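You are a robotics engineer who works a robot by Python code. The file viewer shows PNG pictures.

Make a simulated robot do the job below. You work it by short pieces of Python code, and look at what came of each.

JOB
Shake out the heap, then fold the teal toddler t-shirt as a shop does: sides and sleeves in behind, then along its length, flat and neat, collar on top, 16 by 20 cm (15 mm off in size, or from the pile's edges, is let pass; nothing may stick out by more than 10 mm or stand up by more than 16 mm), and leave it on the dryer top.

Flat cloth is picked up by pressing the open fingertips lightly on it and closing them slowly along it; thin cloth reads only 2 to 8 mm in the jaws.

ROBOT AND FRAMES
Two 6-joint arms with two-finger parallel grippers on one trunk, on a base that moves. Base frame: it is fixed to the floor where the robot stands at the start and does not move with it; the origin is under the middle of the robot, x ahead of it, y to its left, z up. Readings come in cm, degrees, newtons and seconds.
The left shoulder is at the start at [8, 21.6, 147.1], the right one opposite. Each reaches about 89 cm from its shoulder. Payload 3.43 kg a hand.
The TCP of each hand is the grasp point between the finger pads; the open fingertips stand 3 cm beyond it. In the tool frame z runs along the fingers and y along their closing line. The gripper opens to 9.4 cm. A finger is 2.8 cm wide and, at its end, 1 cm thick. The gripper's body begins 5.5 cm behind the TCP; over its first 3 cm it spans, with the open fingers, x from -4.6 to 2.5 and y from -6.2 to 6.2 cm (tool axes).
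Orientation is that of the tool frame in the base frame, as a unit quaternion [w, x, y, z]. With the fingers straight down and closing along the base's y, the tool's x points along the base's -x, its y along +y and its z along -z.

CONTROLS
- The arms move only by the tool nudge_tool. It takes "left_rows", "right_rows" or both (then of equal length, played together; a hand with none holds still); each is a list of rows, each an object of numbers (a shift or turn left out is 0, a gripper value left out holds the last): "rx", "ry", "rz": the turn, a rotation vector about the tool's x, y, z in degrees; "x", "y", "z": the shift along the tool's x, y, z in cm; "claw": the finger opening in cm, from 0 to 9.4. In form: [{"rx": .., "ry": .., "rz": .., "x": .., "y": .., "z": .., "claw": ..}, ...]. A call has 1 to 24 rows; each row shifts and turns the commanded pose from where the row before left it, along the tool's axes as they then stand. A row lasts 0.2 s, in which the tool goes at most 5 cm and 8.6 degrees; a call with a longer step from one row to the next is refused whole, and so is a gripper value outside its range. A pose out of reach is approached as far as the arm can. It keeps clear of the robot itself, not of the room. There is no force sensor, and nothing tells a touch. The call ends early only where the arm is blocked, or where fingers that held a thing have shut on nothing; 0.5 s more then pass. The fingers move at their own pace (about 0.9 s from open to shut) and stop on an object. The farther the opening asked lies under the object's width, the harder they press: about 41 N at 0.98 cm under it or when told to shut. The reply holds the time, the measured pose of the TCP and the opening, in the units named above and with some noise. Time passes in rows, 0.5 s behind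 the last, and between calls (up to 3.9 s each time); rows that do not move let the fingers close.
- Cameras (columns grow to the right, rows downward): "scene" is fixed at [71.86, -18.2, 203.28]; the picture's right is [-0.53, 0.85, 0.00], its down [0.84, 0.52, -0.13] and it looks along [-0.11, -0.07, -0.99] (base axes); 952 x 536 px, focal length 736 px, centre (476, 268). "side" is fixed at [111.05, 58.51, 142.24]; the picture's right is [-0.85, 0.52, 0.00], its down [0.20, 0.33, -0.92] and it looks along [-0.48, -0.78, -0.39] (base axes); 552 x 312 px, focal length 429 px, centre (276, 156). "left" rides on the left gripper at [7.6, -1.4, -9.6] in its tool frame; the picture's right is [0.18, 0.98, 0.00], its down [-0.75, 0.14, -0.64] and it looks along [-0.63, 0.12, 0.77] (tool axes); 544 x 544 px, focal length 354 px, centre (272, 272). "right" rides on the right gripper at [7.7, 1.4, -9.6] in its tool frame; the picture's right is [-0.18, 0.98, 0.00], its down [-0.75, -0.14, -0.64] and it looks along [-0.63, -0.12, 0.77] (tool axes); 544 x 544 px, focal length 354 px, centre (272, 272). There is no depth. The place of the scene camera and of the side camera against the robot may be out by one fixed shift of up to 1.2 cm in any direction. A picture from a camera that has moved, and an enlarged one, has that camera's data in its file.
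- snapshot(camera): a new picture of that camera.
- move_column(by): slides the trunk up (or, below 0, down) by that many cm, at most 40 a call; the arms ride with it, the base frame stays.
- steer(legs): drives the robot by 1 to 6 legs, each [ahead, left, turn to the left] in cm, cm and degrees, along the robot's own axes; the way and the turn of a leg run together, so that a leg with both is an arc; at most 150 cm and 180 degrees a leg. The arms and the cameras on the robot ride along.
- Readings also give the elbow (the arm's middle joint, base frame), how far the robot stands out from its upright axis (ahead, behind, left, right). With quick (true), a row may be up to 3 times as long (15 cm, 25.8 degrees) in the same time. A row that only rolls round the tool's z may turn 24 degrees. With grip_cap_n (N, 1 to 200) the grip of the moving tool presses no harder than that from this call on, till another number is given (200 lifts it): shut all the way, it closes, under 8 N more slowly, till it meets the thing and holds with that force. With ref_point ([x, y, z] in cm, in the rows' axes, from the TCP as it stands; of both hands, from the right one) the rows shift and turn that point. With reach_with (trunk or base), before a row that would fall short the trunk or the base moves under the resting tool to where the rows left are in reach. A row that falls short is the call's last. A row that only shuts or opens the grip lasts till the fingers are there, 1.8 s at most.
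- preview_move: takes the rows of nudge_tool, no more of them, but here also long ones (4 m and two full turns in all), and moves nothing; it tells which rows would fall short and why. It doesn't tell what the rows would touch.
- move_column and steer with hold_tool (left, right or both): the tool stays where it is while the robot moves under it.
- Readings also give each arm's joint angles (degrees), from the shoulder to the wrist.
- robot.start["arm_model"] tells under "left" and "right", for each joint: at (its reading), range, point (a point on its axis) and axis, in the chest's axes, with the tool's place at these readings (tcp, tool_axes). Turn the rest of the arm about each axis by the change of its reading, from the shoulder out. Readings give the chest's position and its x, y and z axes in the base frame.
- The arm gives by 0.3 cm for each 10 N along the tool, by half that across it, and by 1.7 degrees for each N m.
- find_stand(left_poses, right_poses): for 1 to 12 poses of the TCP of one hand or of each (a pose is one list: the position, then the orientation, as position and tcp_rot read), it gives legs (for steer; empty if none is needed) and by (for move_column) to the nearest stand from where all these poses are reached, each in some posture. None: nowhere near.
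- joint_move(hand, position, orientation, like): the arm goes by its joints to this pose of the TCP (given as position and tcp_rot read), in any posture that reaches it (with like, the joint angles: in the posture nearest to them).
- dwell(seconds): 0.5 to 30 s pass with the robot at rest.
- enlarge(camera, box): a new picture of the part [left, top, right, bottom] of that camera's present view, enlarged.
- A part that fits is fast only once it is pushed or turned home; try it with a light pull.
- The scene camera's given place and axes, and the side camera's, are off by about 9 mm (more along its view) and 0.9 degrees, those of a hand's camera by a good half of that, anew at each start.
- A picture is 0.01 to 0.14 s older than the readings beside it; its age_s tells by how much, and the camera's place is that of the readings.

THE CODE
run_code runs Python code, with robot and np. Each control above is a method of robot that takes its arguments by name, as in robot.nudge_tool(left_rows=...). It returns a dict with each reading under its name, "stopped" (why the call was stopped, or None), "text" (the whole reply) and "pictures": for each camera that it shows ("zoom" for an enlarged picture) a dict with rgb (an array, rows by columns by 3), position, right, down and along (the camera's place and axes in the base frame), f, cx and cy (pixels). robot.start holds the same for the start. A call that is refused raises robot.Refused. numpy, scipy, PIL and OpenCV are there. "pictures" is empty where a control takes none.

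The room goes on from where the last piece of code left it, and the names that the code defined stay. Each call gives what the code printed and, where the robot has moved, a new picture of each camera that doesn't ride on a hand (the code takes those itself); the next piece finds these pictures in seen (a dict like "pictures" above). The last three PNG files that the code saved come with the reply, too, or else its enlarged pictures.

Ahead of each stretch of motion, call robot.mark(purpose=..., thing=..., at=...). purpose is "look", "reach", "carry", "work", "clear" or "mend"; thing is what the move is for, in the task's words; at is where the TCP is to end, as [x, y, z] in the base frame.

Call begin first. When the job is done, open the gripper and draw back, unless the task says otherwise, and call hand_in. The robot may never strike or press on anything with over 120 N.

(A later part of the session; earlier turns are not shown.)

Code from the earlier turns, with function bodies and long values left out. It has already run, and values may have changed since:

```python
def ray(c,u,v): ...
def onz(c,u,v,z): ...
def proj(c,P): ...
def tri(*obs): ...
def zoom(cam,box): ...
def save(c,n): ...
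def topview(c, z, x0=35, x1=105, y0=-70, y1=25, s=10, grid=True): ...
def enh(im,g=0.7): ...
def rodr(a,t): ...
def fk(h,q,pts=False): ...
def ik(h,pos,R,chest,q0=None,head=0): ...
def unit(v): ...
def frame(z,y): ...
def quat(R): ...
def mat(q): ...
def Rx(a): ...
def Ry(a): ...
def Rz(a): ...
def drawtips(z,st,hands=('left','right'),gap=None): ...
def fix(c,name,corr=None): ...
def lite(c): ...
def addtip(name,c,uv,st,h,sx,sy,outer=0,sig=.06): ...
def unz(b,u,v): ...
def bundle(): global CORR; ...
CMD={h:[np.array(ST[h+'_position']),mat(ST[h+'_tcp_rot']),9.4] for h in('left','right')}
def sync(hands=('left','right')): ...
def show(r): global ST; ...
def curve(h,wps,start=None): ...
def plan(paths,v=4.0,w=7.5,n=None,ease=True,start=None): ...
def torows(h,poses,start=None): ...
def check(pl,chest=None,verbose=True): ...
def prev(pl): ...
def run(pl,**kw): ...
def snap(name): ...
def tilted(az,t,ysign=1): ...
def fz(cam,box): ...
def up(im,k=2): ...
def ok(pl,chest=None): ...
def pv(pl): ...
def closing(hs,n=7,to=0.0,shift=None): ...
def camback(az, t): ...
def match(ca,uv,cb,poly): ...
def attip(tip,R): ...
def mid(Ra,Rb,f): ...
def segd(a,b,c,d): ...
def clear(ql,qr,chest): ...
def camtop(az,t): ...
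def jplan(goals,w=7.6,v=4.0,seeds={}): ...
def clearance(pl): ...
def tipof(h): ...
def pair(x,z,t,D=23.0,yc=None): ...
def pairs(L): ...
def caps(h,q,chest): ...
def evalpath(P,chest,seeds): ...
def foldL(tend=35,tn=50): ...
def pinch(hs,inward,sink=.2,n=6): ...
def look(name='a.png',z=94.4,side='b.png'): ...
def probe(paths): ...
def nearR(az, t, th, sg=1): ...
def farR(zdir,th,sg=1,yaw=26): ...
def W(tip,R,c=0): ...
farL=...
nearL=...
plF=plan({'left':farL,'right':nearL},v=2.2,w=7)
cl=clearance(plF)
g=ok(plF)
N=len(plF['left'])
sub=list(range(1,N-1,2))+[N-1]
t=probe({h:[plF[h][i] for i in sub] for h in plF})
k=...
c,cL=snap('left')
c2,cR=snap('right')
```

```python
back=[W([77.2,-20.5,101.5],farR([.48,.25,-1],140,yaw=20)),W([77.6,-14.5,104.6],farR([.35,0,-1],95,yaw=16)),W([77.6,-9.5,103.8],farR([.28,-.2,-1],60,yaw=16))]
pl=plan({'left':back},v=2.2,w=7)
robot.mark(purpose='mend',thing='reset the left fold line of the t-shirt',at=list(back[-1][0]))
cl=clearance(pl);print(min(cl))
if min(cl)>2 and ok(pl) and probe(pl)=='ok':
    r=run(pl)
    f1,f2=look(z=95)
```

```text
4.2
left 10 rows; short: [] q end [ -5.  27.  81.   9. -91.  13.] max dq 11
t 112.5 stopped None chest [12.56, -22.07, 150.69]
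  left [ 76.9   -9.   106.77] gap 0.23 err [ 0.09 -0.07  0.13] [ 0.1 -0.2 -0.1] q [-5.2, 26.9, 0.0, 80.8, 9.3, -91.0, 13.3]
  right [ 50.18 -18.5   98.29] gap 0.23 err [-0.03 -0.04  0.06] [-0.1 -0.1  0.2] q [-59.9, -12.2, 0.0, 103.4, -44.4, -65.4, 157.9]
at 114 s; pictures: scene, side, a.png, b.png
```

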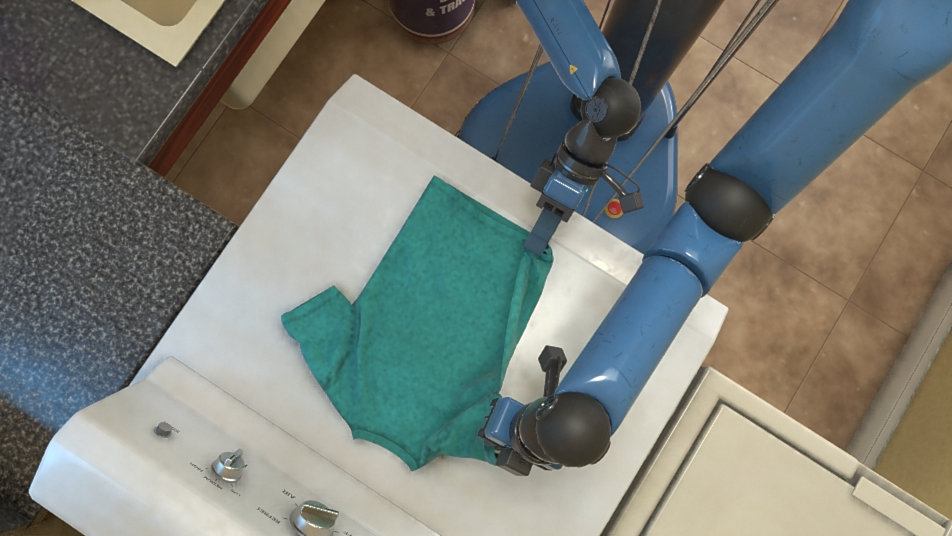

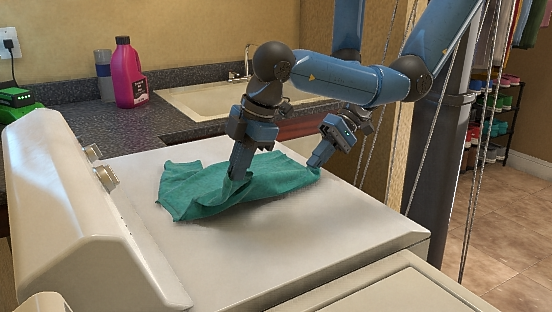

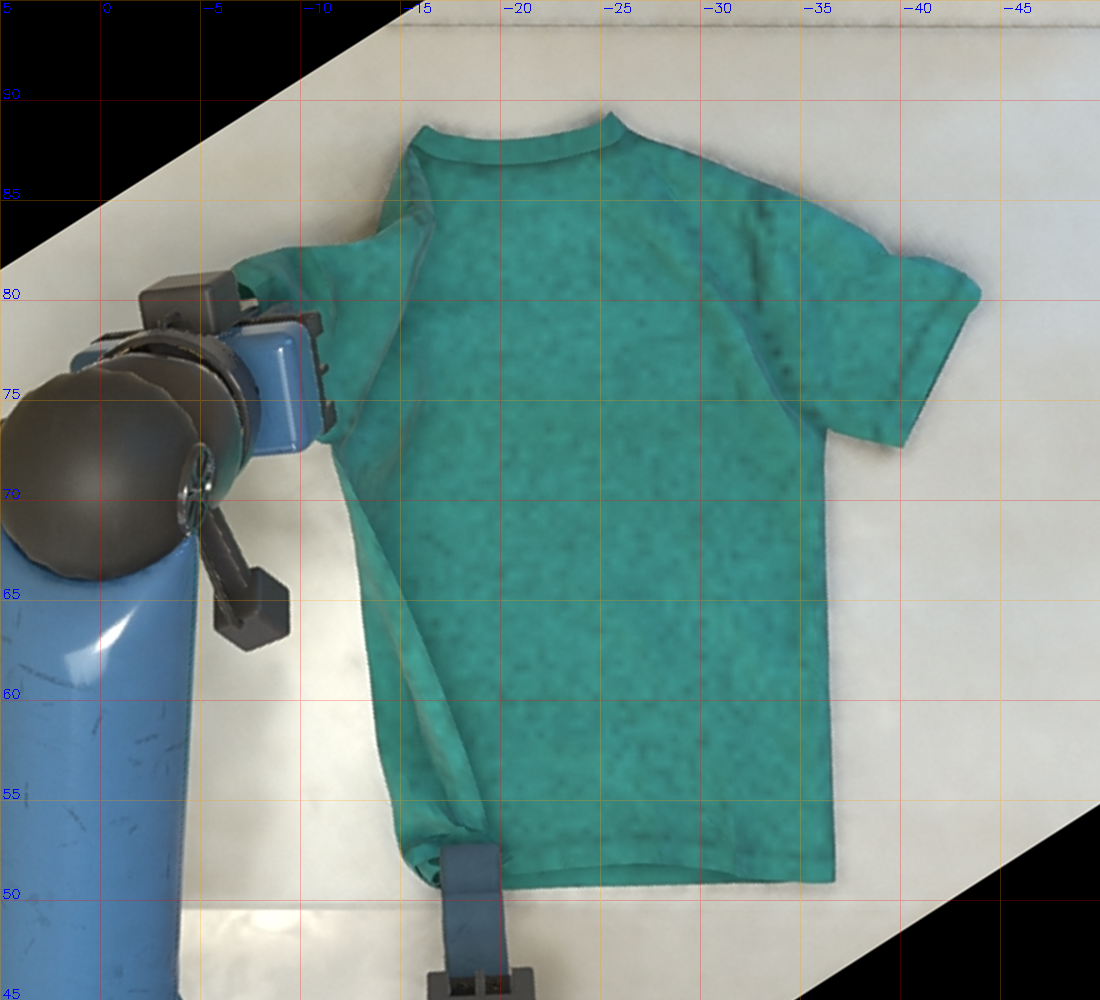

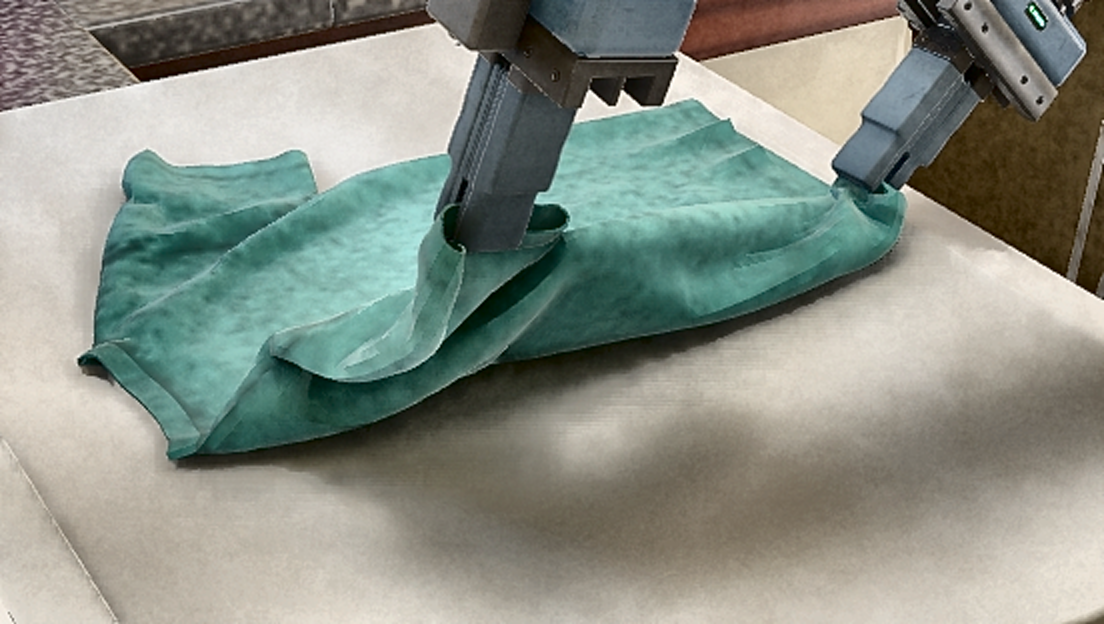

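```python
back=[W([77.6,-5.8,100.5],farR([.2,-.35,-1],35,yaw=22)),W([77.4,-2.9,96.4],farR([.14,-.42,-1],10,yaw=26))]
pl=plan({'left':back},v=2.0,w=7)
robot.mark(purpose='mend',thing='reset the left fold line of the t-shirt',at=list(back[-1][0]))
cl=clearance(pl);print(min(cl))
if min(cl)>2 and ok(pl) and probe(pl)=='ok':
    r=run(pl)
    f1,f2=look(z=95)
```

```text
9.5
left 7 rows; short: [] q end [  7.  32.  57.  23. -85.  15.] max dq 5
t 115.5 stopped None chest [12.57, -22.08, 150.69]
  left [77.1  -1.84 99.24] gap 0.23 err [ 0.08 -0.09  0.1 ] [-0.1  0.1 -0.2] q [7.0, 32.6, 0.0, 56.5, 23.7, -84.7, 14.9]
  right [ 50.2  -18.51  98.26] gap 0.23 err [-0.01 -0.05  0.03] [-0.1 -0.1  0.2] q [-59.9, -12.2, 0.0, 103.3, -44.4, -65.2, 158.0]
at 116 s; pictures: scene, side, a.png, b.png
```

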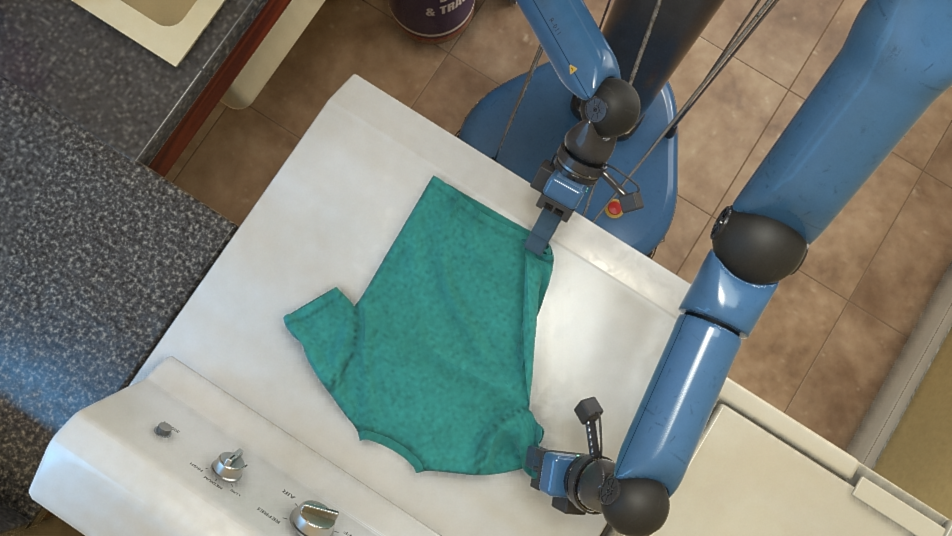

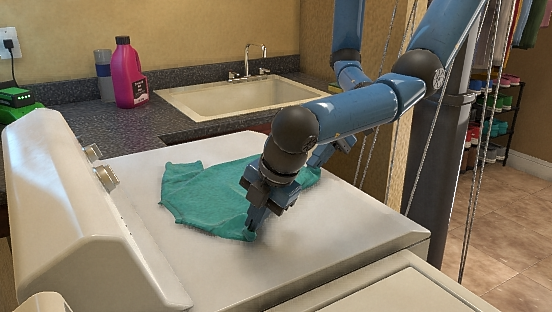

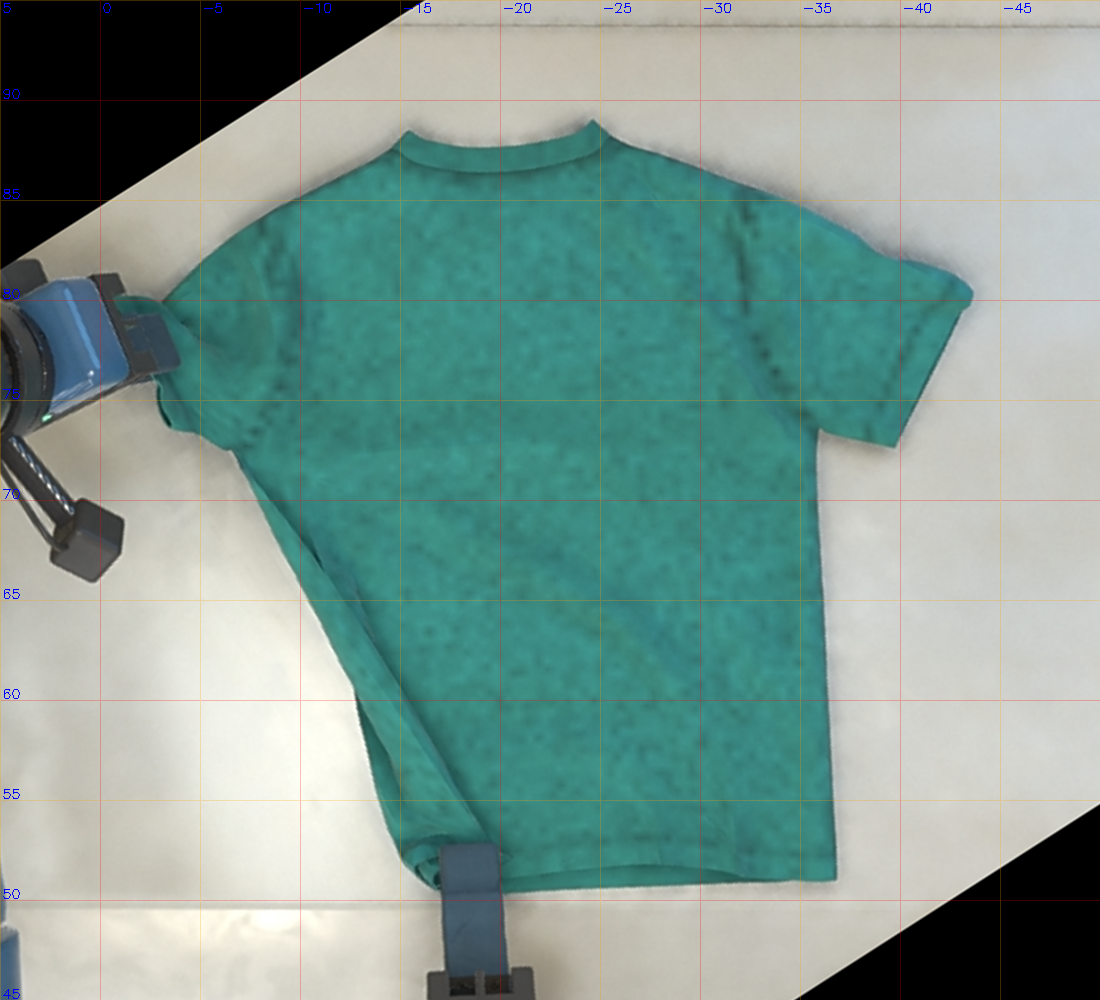

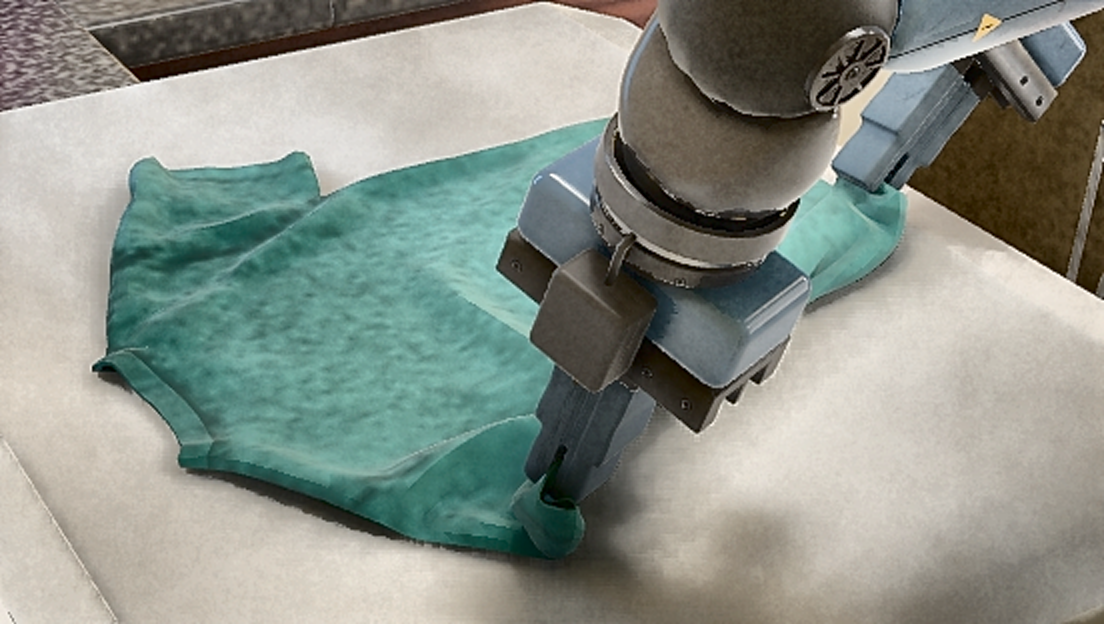

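```python
fw=[W([76.8,-6,99.8],farR([.25,-.2,-1],40,yaw=22)),W([76.5,-12,101],farR([.35,.1,-1],100,yaw=20)),W([76.6,-17.5,99.6],farR([.48,.42,-1],150,yaw=18)),W([76.6,-20,98.2],farR([.52,.55,-1],172,yaw=18))]
pl=plan({'left':fw},v=1.8,w=6.5)
robot.mark(purpose='work',thing='fold the left side and sleeve of the t-shirt in',at=list(fw[-1][0]))
cl=clearance(pl);print(min(cl))
if min(cl)>2 and ok(pl) and probe(pl)=='ok':
    r=run(pl)
    f1,f2=look(z=95)
```

```text
4.2
left 14 rows; short: [] q end [-33.  35.  51. -37. -80.  16.] max dq 7
t 118.8 stopped None chest [12.55, -22.07, 150.69]
  left [ 75.43 -21.4  100.73] gap 0.23 err [ 0.07 -0.08  0.14] [-0.3 -0.1 -0. ] q [-32.8, 34.7, 0.0, 51.3, -36.9, -80.2, 16.3]
  right [ 50.12 -18.54  98.27] gap 0.23 err [-0.09 -0.08  0.04] [-0.3 -0.1  0.1] q [-59.9, -12.2, 0.0, 103.4, -44.3, -65.5, 158.0]
at 119 s; pictures: scene, side, a.png, b.png
```

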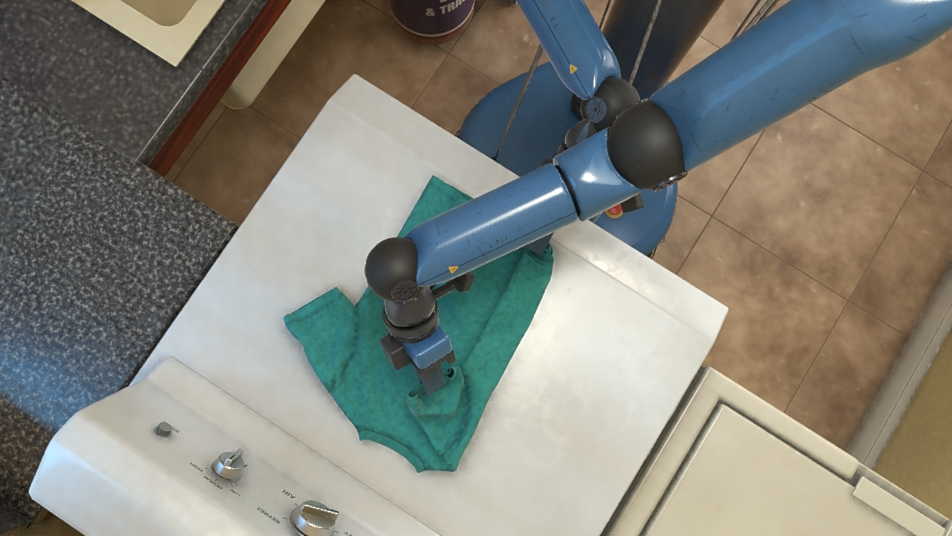

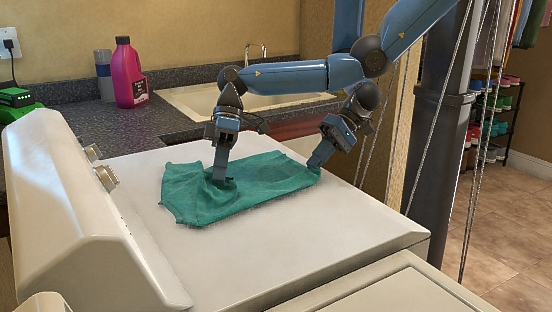

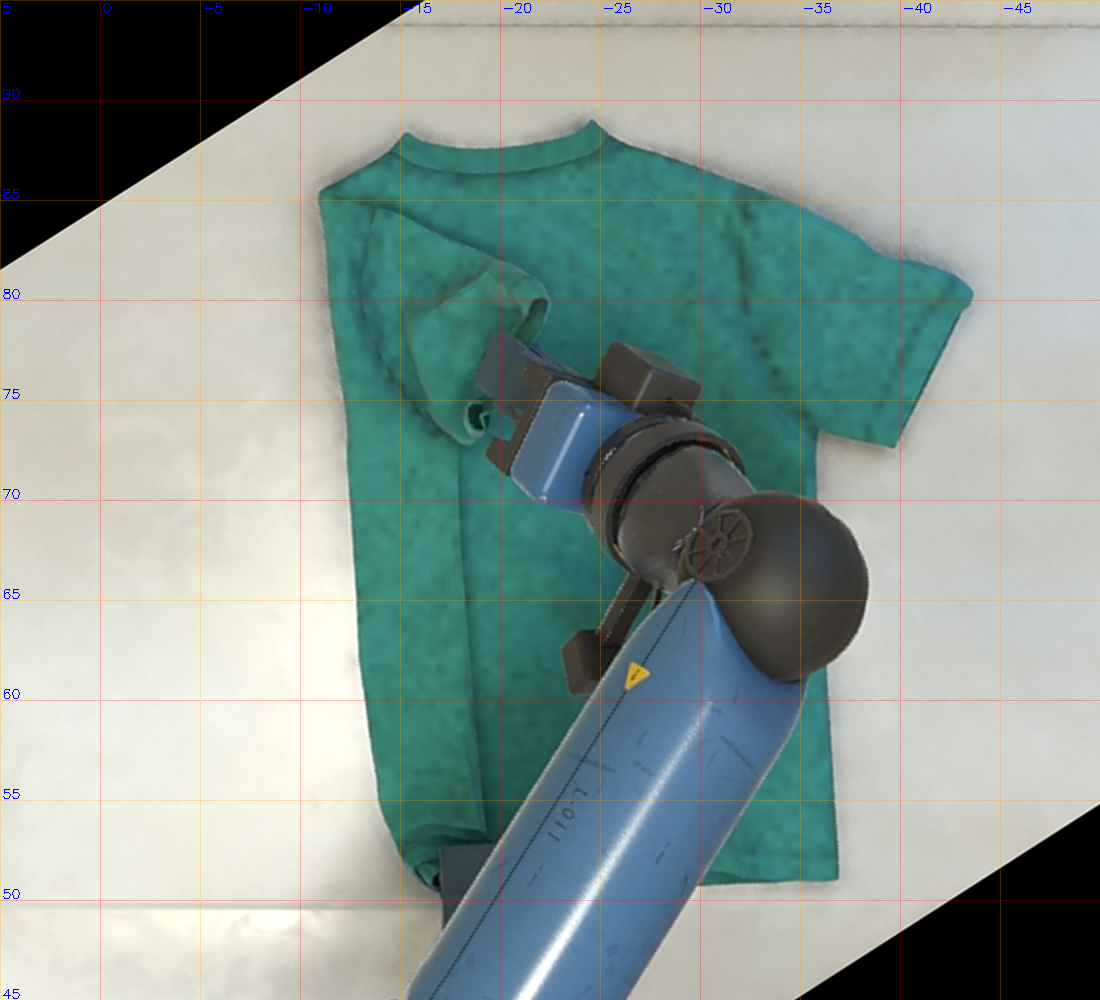

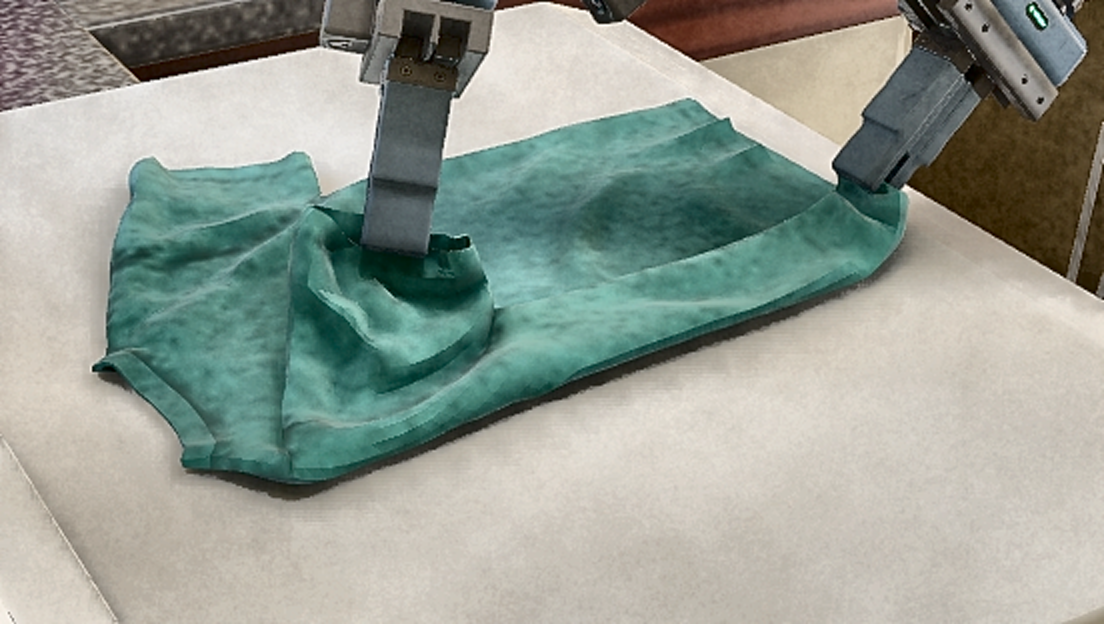

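```python
fw=[W([76.6,-22,97.5],farR([.54,.58,-1],177,yaw=19)),W([76.6,-23.4,97.0],farR([.55,.6,-1],180,yaw=19))]
nw=[W([52.0,-18.7,96.3],nearR(4,51,180)),W([51.5,-19.0,96.2],nearR(4,52,180))]
pl=plan({'left':fw,'right':nw},v=1.0,w=6.5)
if ok(pl) and probe(pl)=='ok':
    r=run(pl)
    f1,f2=look(z=95)
    c,cL=fz('left',[150,60,430,340]);c2,cR=fz('right',[140,60,420,340]);save(np.hstack([enh(c['rgb']),enh(c2['rgb'])]),'c.png')
```

```text
left 5 rows; short: [] q end [-36.  43.  33. -40. -75.  23.] max dq 5
right 5 rows; short: [] q end [-62. -14. 104. -47. -65. 162.] max dq 1
t 120.4 stopped None chest [12.54, -22.08, 150.69]
  left [ 75.41 -24.89  99.51] gap 0.23 err [ 0.09 -0.09  0.18] [-0.  -0.1 -0.2] q [-36.3, 42.5, 0.0, 34.0, -40.5, -75.5, 22.6]
  right [ 49.05 -19.26  98.11] gap 0.23 err [-0.09 -0.1   0.06] [0.  0.1 0.2] q [-61.8, -14.4, 0.0, 104.0, -47.3, -64.9, 161.4]
at 120 s; pictures: scene, side, a.png, b.png, c.png
```

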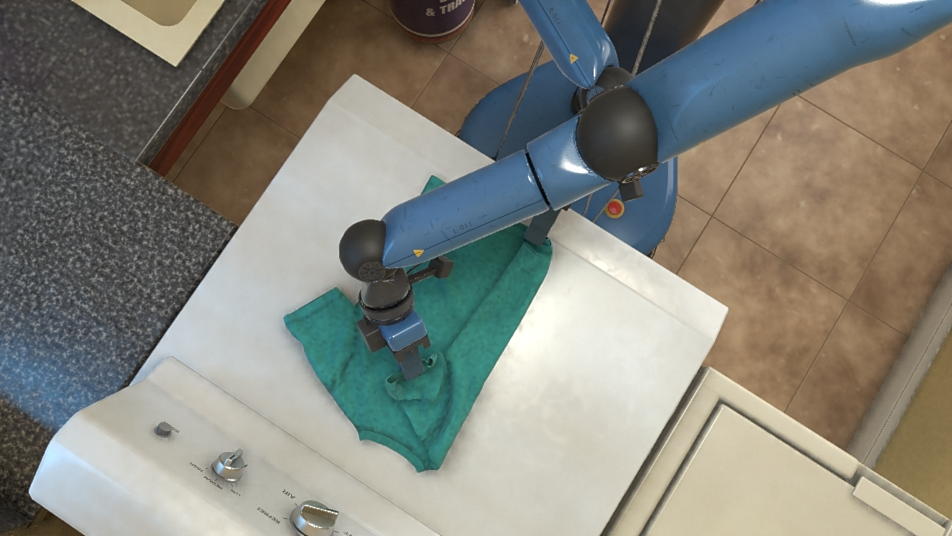

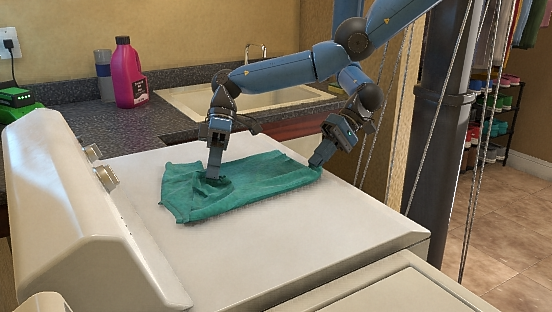

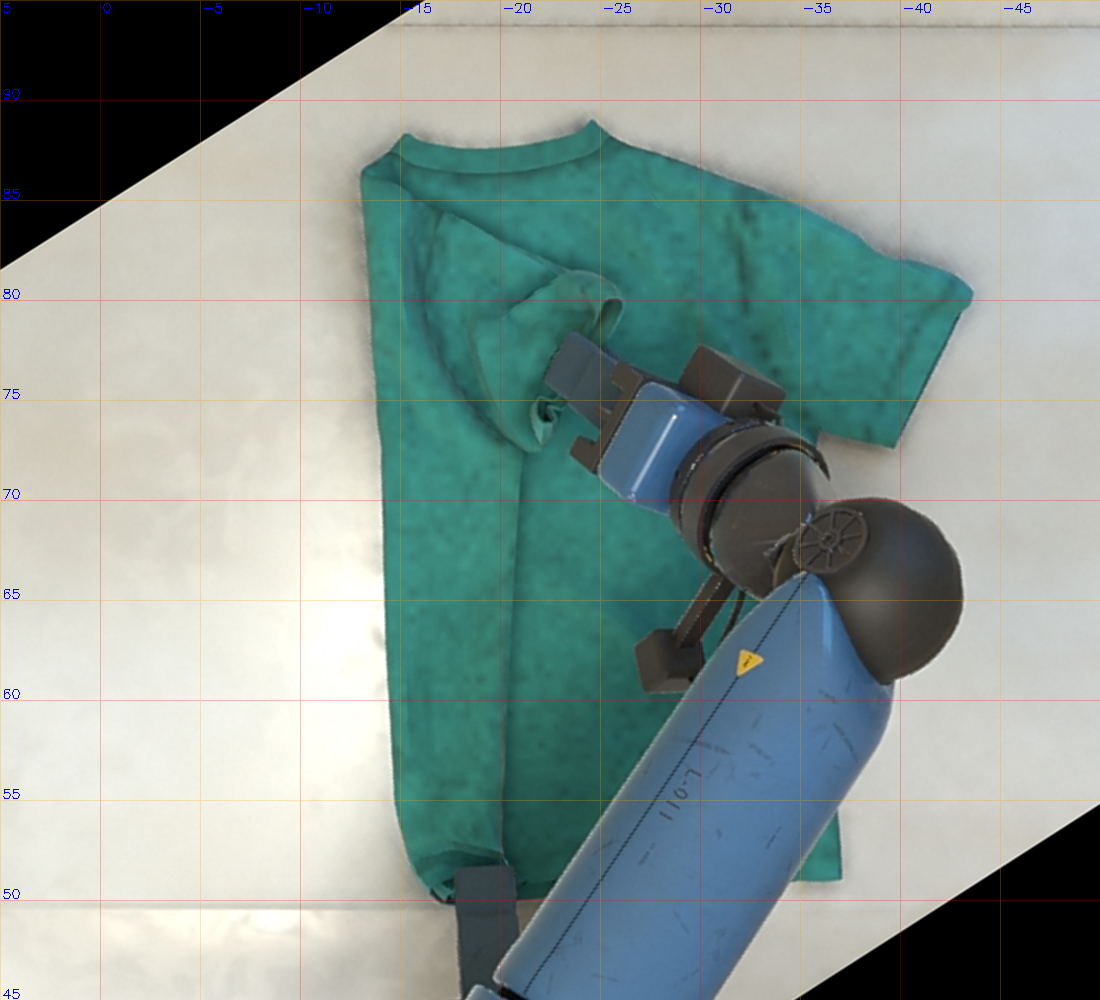

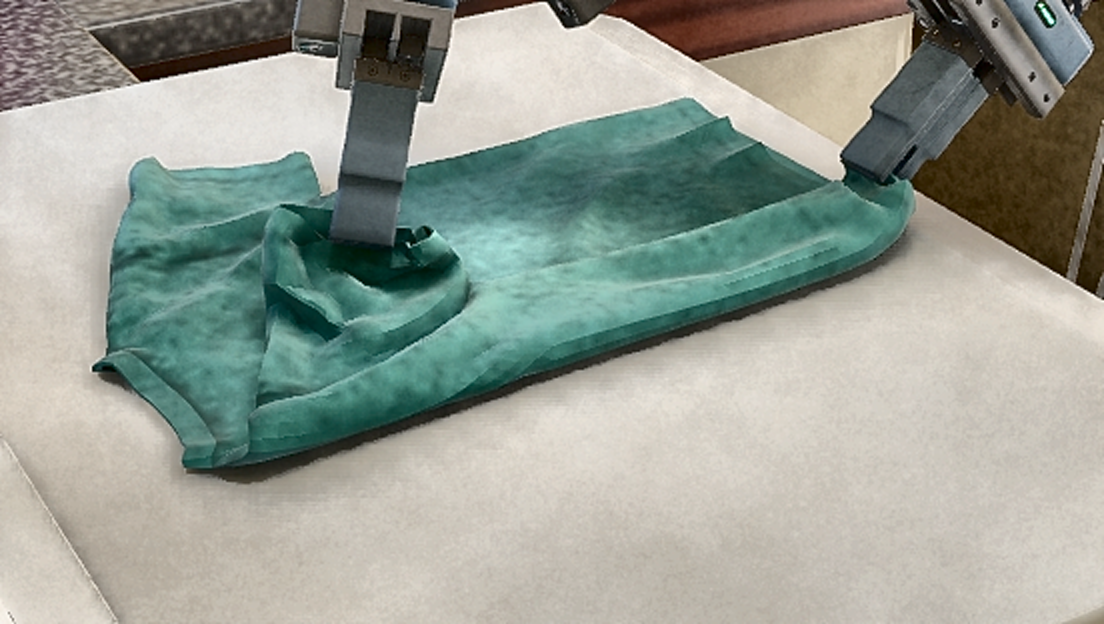

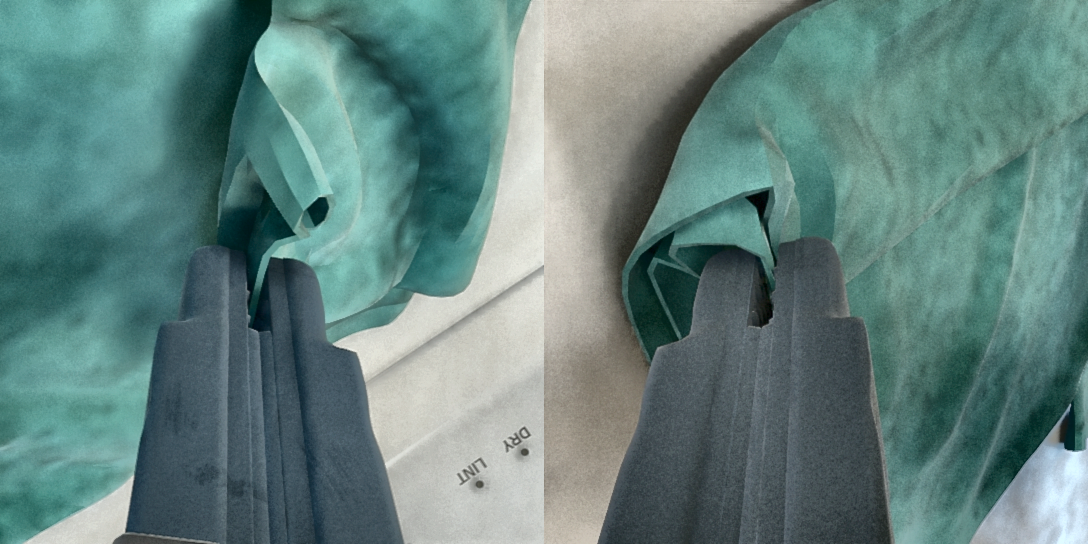

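```python
pl={}
p,R,_=CMD['left'];d=np.array([-.45,-.89,0])
pl['left']=[(p,R,2.0),(p,R,2.0),(p,R,2.0),(p+d*.9,R,2.0),(p+d*2.1+[0,0,.2],R,2.0),(p+d*3.5+[0,0,1.0],R,2.0),(p+d*4.2+[0,0,3],R,2.4),(p+d*4.2+[0,0,5],R,2.8)]
p,R,_=CMD['right'];d=np.array([-.95,-.3,0])
pl['right']=[(p,R,1.8),(p,R,1.8),(p,R,1.8),(p+d*.7,R,1.8),(p+d*1.7+[0,0,.2],R,1.8),(p+d*2.7+[0,-.6,1.0],R,1.8),(p+d*3+[0,-2.5,2.6],R,2.4),(p+d*3+[0,-4.5,3.8],R,2.8)]
robot.mark(purpose='clear',thing='left flap of the t-shirt',at=list(pl['left'][-1][0]))
print(min(clearance(pl)))
t=probe(pl);print(t)
if ok(pl) and t=='ok':
    r=run(pl)
    f1,f2=look(z=95)
    c,cL=snap('left');c2,cR=snap('right');save(np.hstack([enh(c['rgb']),enh(c2['rgb'])]),'c.png')
```

```text
7.5
right hand would fall short: row 4, 5, 6 (row 4: the arm would meet the robot's body; short by 0.3 cm and 0.0 degrees; another posture of the arm reaches the last pose; w
left 8 rows; short: [] q end [-40.  41.  46. -39. -86.  19.] max dq 7
right 8 rows; short: [] q end [-62. -24. 118. -46. -68. 158.] max dq 5
at 120 s; pictures: scene, side
```

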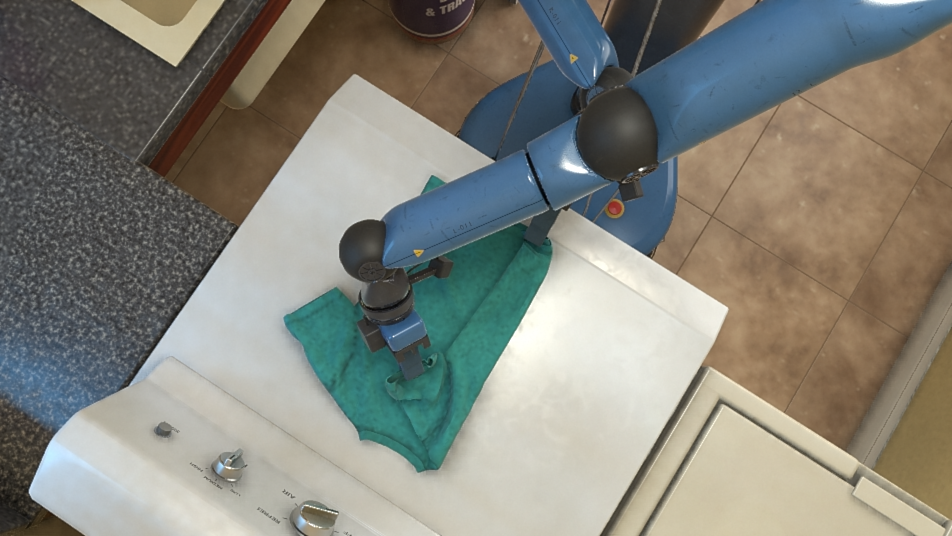

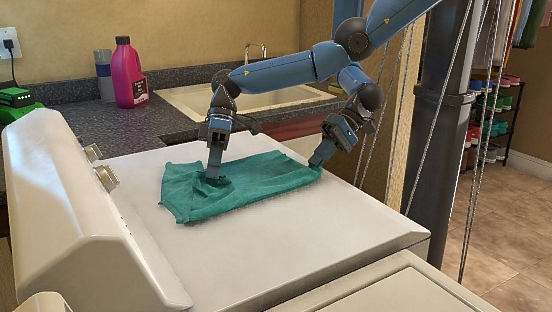

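```python
p,R,_=CMD['right'];t0=p+3*R[:,2];d=np.array([-.95,-.3,0])
pl['right']=[(p,R,1.8),(p,R,1.8),(p,R,1.8)]+[W(t0+d*a+[0,y,z],Rz(az)@R,c) for a,y,z,az,c in [(.7,0,0,3,1.8),(1.7,0,.2,7,1.8),(2.7,-.6,1,10,1.8),(3,-2.5,2.6,11,2.4),(3,-4.5,3.8,11,2.8)]]
t=probe(pl);print(t)
if ok(pl) and t=='ok':
    r=run(pl)
    f1,f2=look(z=95)
    c,cL=snap('left');c2,cR=snap('right');save(np.hstack([enh(c['rgb']),enh(c2['rgb'])]),'c.png')
```

```text
ok
left 8 rows; short: [] q end [-40.  41.  46. -39. -86.  19.] max dq 7
right 8 rows; short: [] q end [-55. -29. 121. -38. -54. 144.] max dq 5
t 123.1 stopped None chest [12.59, -22.06, 150.69]
  left [ 73.51 -28.56 104.53] gap 2.85 err [ 0.08 -0.03  0.2 ] [-0.  -0.1 -0.2] q [-40.4, 40.6, 0.0, 46.7, -39.3, -86.4, 18.7]
  right [ 46.34 -25.05 101.94] gap 2.85 err [-0.03 -0.04  0.09] [-0.1  0.2 -0.2] q [-54.8, -28.7, 0.0, 120.9, -38.2, -54.8, 144.3]
at 123 s; pictures: scene, side, a.png, b.png, c.png
```

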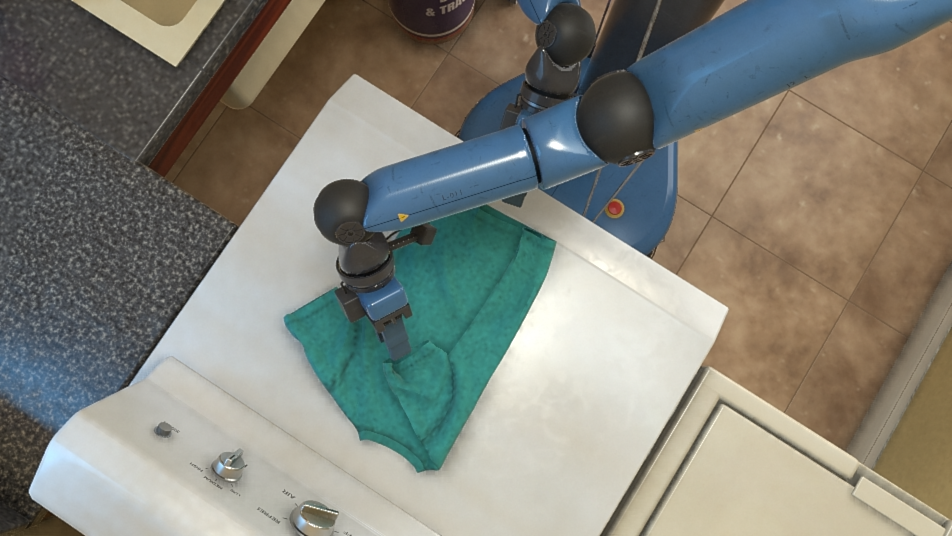

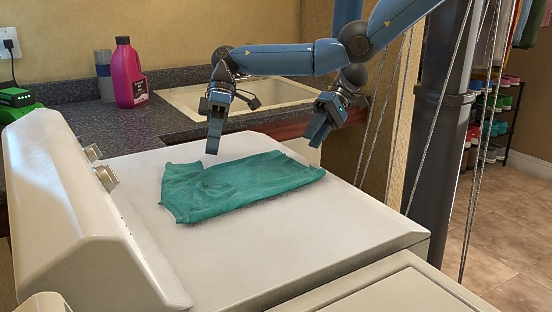

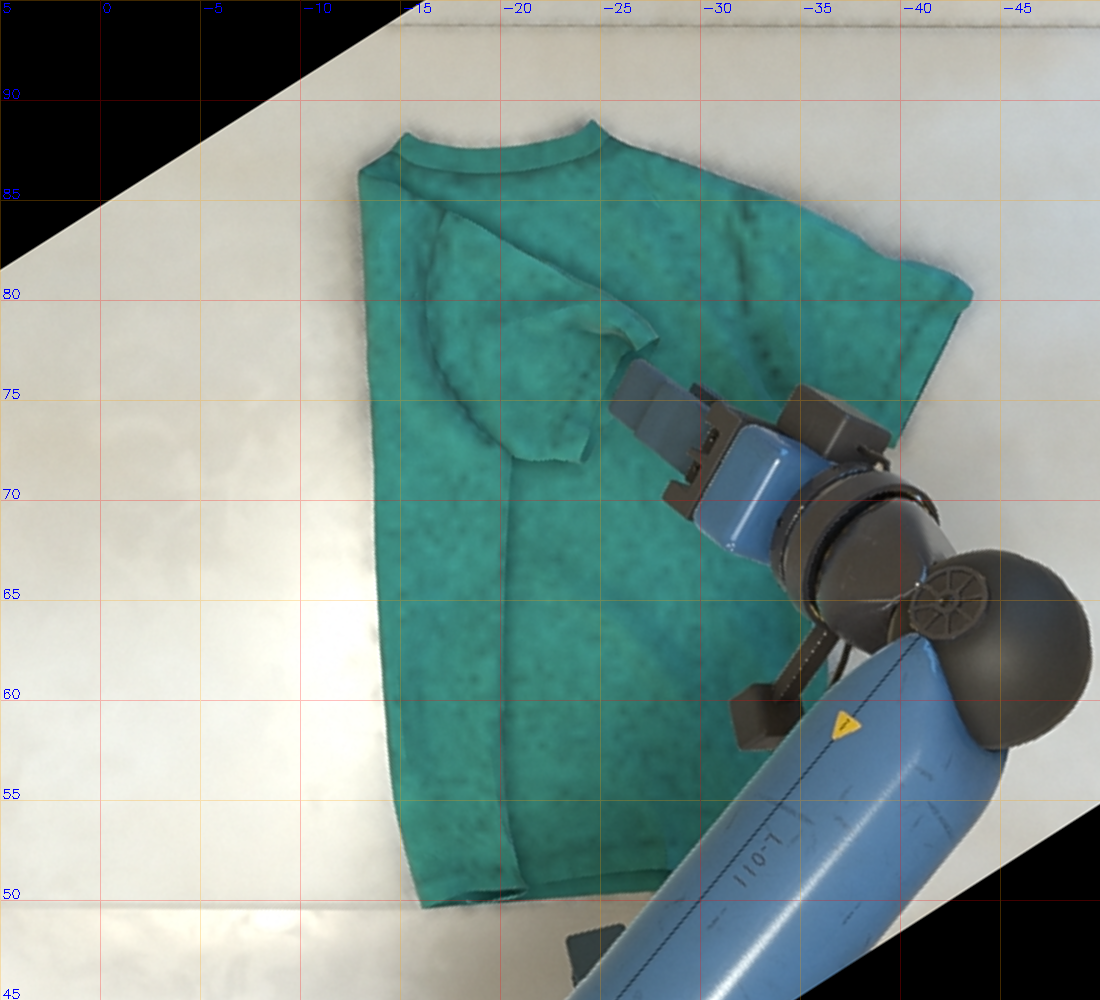

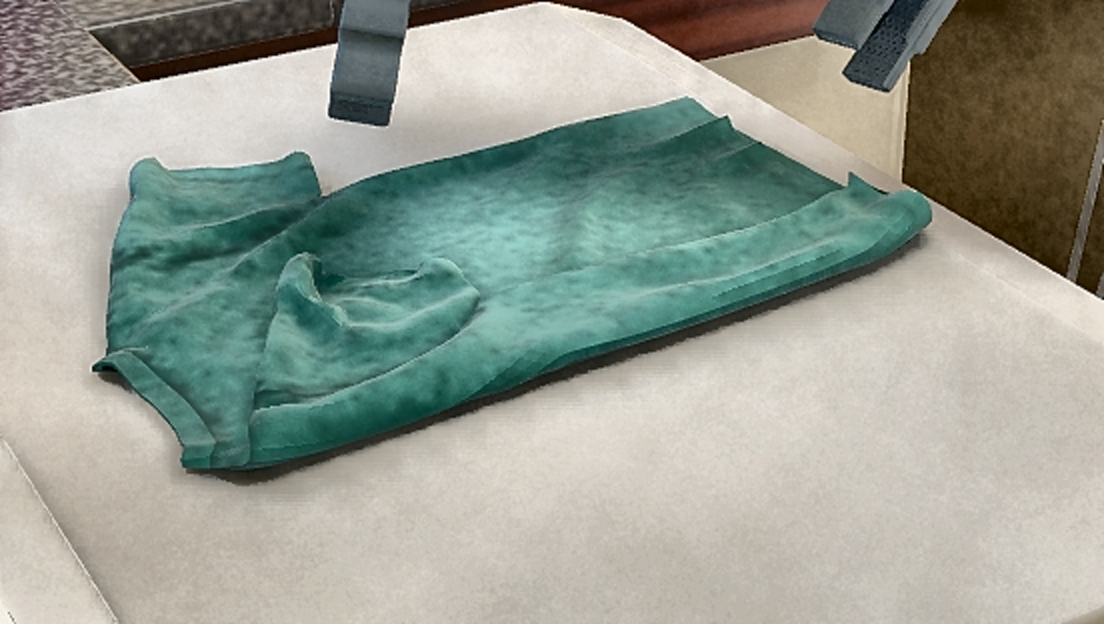

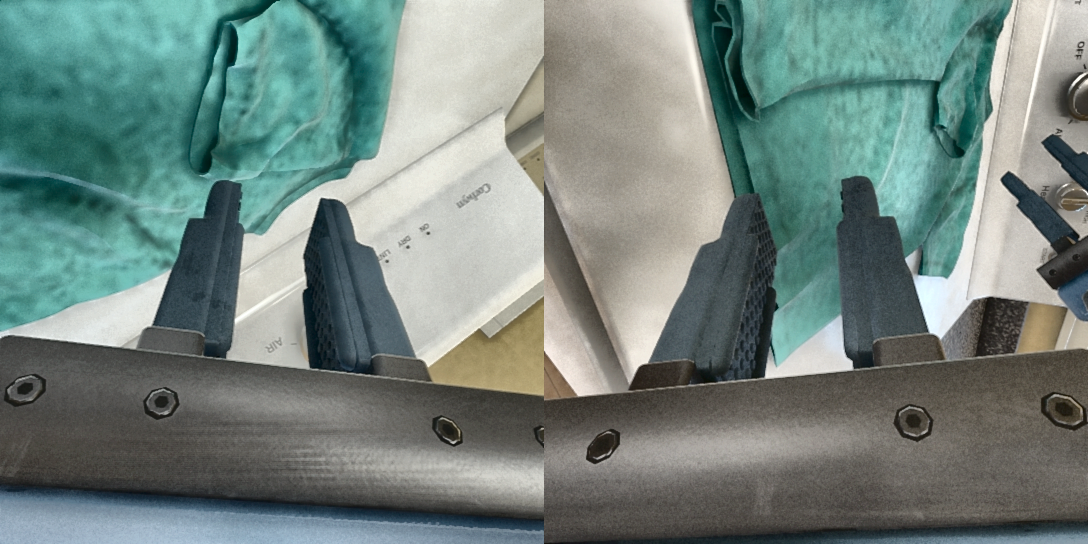

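```python
m=np.array([.457,.89,0])
RfR=farR(m*.105+[0,0,-1],0,sg=-1,yaw=27);RnL=tilted(0,6,1)
tfarR=np.array([76.5,-41.65,94.02])+.9*m;tnearL=np.array([51.85,-34.8,94.02])
Rl0=CMD['left'][1];Rr0=CMD['right'][1]
wl=[W([69,-21,103.5],mid(Rl0,RnL,.35),3.2),W([61,-21,102.5],mid(Rl0,RnL,.7),3.2),W([54,-28,100],mid(Rl0,RnL,.92),3.2),W(tnearL+[0,0,2.2],RnL,3.2)]
wr=[W([52,-39,102.5],mid(Rr0,RfR,.3),3.2),W([63,-46,102.5],mid(Rr0,RfR,.62),3.2),W([73,-46,100.5],mid(Rr0,RfR,.88),3.2),W(tfarR+[0,-1.5,2.6],RfR,3.2)]
pl=plan({'left':wl,'right':wr},v=3.6,w=7.8)
cl=clearance(pl);print(cl);g=ok(pl);t=probe(pl);print(t)
robot.mark(purpose='reach',thing='right hem corner and right cuff of the t-shirt',at=list(attip(tnearL,RnL)))
if g and t=='ok' and min(cl)>1.5:
    r=run(pl)
    f1,f2=look(z=94.6)
    c,cL=snap('left');c2,cR=snap('right');save(up(np.hstack([enh(c['rgb'])[:400],enh(c2['rgb'])[:400]]),1.5),'c.png')
```

```text
[6.7, 7.3, 9.0, 11.0, 12.5, 12.6, 13.2, 13.6, 13.6, 13.5, 12.5, 10.3, 6.8, 2.6, 0.9]
left 15 rows; short: [] q end [-50.  15.  87.  -5. -98. -41.] max dq 12
right 15 rows; short: [] q end [  1.  34.  58.   5. -89.  26.] max dq 26
ok
at 123 s; pictures: scene, side
```

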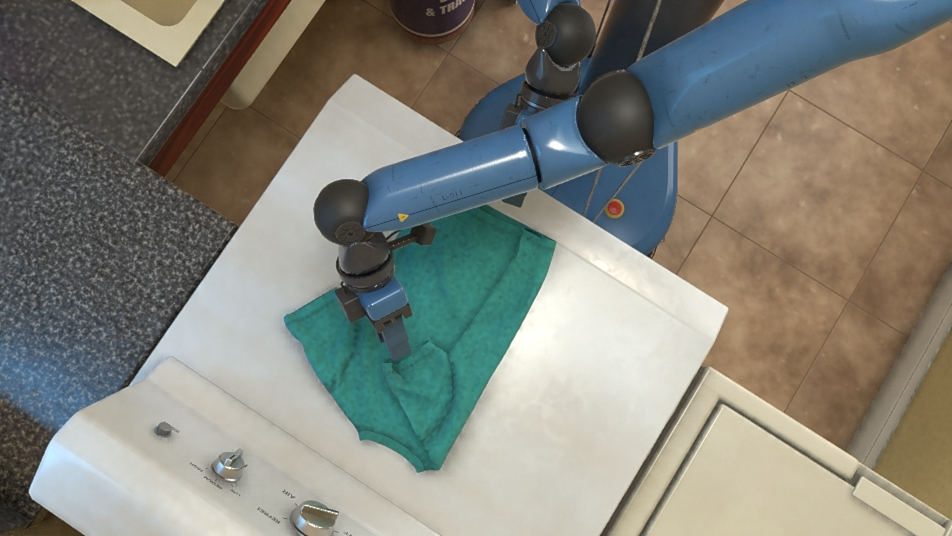

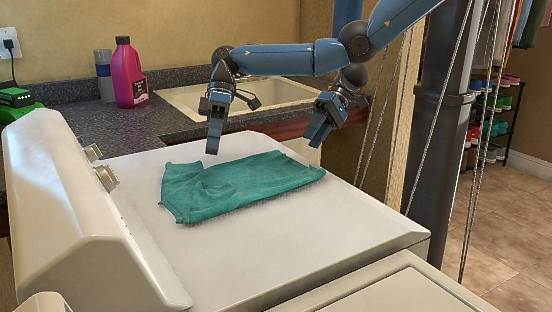

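```python
wr=[W([52,-39,102.5],mid(Rr0,RfR,.3),3.2),W([63,-46,102.5],mid(Rr0,RfR,.62),3.2),W([73,-48,100.5],mid(Rr0,RfR,.88),3.2),W(tfarR+[0,-6,4],RfR,3.2)]
pl=plan({'left':wl,'right':wr},v=3.4,w=7.2)
cl=clearance(pl);print(cl);g=ok(pl);t=probe(pl);print(t)
if g and t=='ok' and min(cl)>2:
    r=run(pl)
    f1,f2=look(z=94.6)
    c,cL=snap('left');c2,cR=snap('right');save(up(np.hstack([enh(c['rgb'])[:400],enh(c2['rgb'])[:400]]),1.5),'c.png')
```

```text
[6.8, 7.1, 8.7, 10.6, 12.1, 12.7, 12.5, 13.5, 13.2, 13.9, 14.4, 13.7, 10.9, 7.8, 4.5, 3.1]
left 16 rows; short: [] q end [-50.  15.  87.  -5. -98. -41.] max dq 11
right 16 rows; short: [] q end [  6.  34.  59.   6. -92.  22.] max dq 25
ok
t 126.7 stopped None chest [12.56, -22.09, 150.69]
  left [ 51.68 -34.93  99.28] gap 3.12 err [ 0.14 -0.13  0.08] [ 0.  -0.3 -0.2] q [-50.0, 15.2, 0.0, 86.8, -4.9, -97.8, -40.9]
  right [ 76.7  -47.23 101.  ] gap 3.16 err [-0.07 -0.1  -0.  ] [-0.1  0.2  0.2] q [5.7, 34.5, 0.0, 59.5, 5.6, -91.9, 21.4]
at 127 s; pictures: scene, side, a.png, b.png, c.png
```

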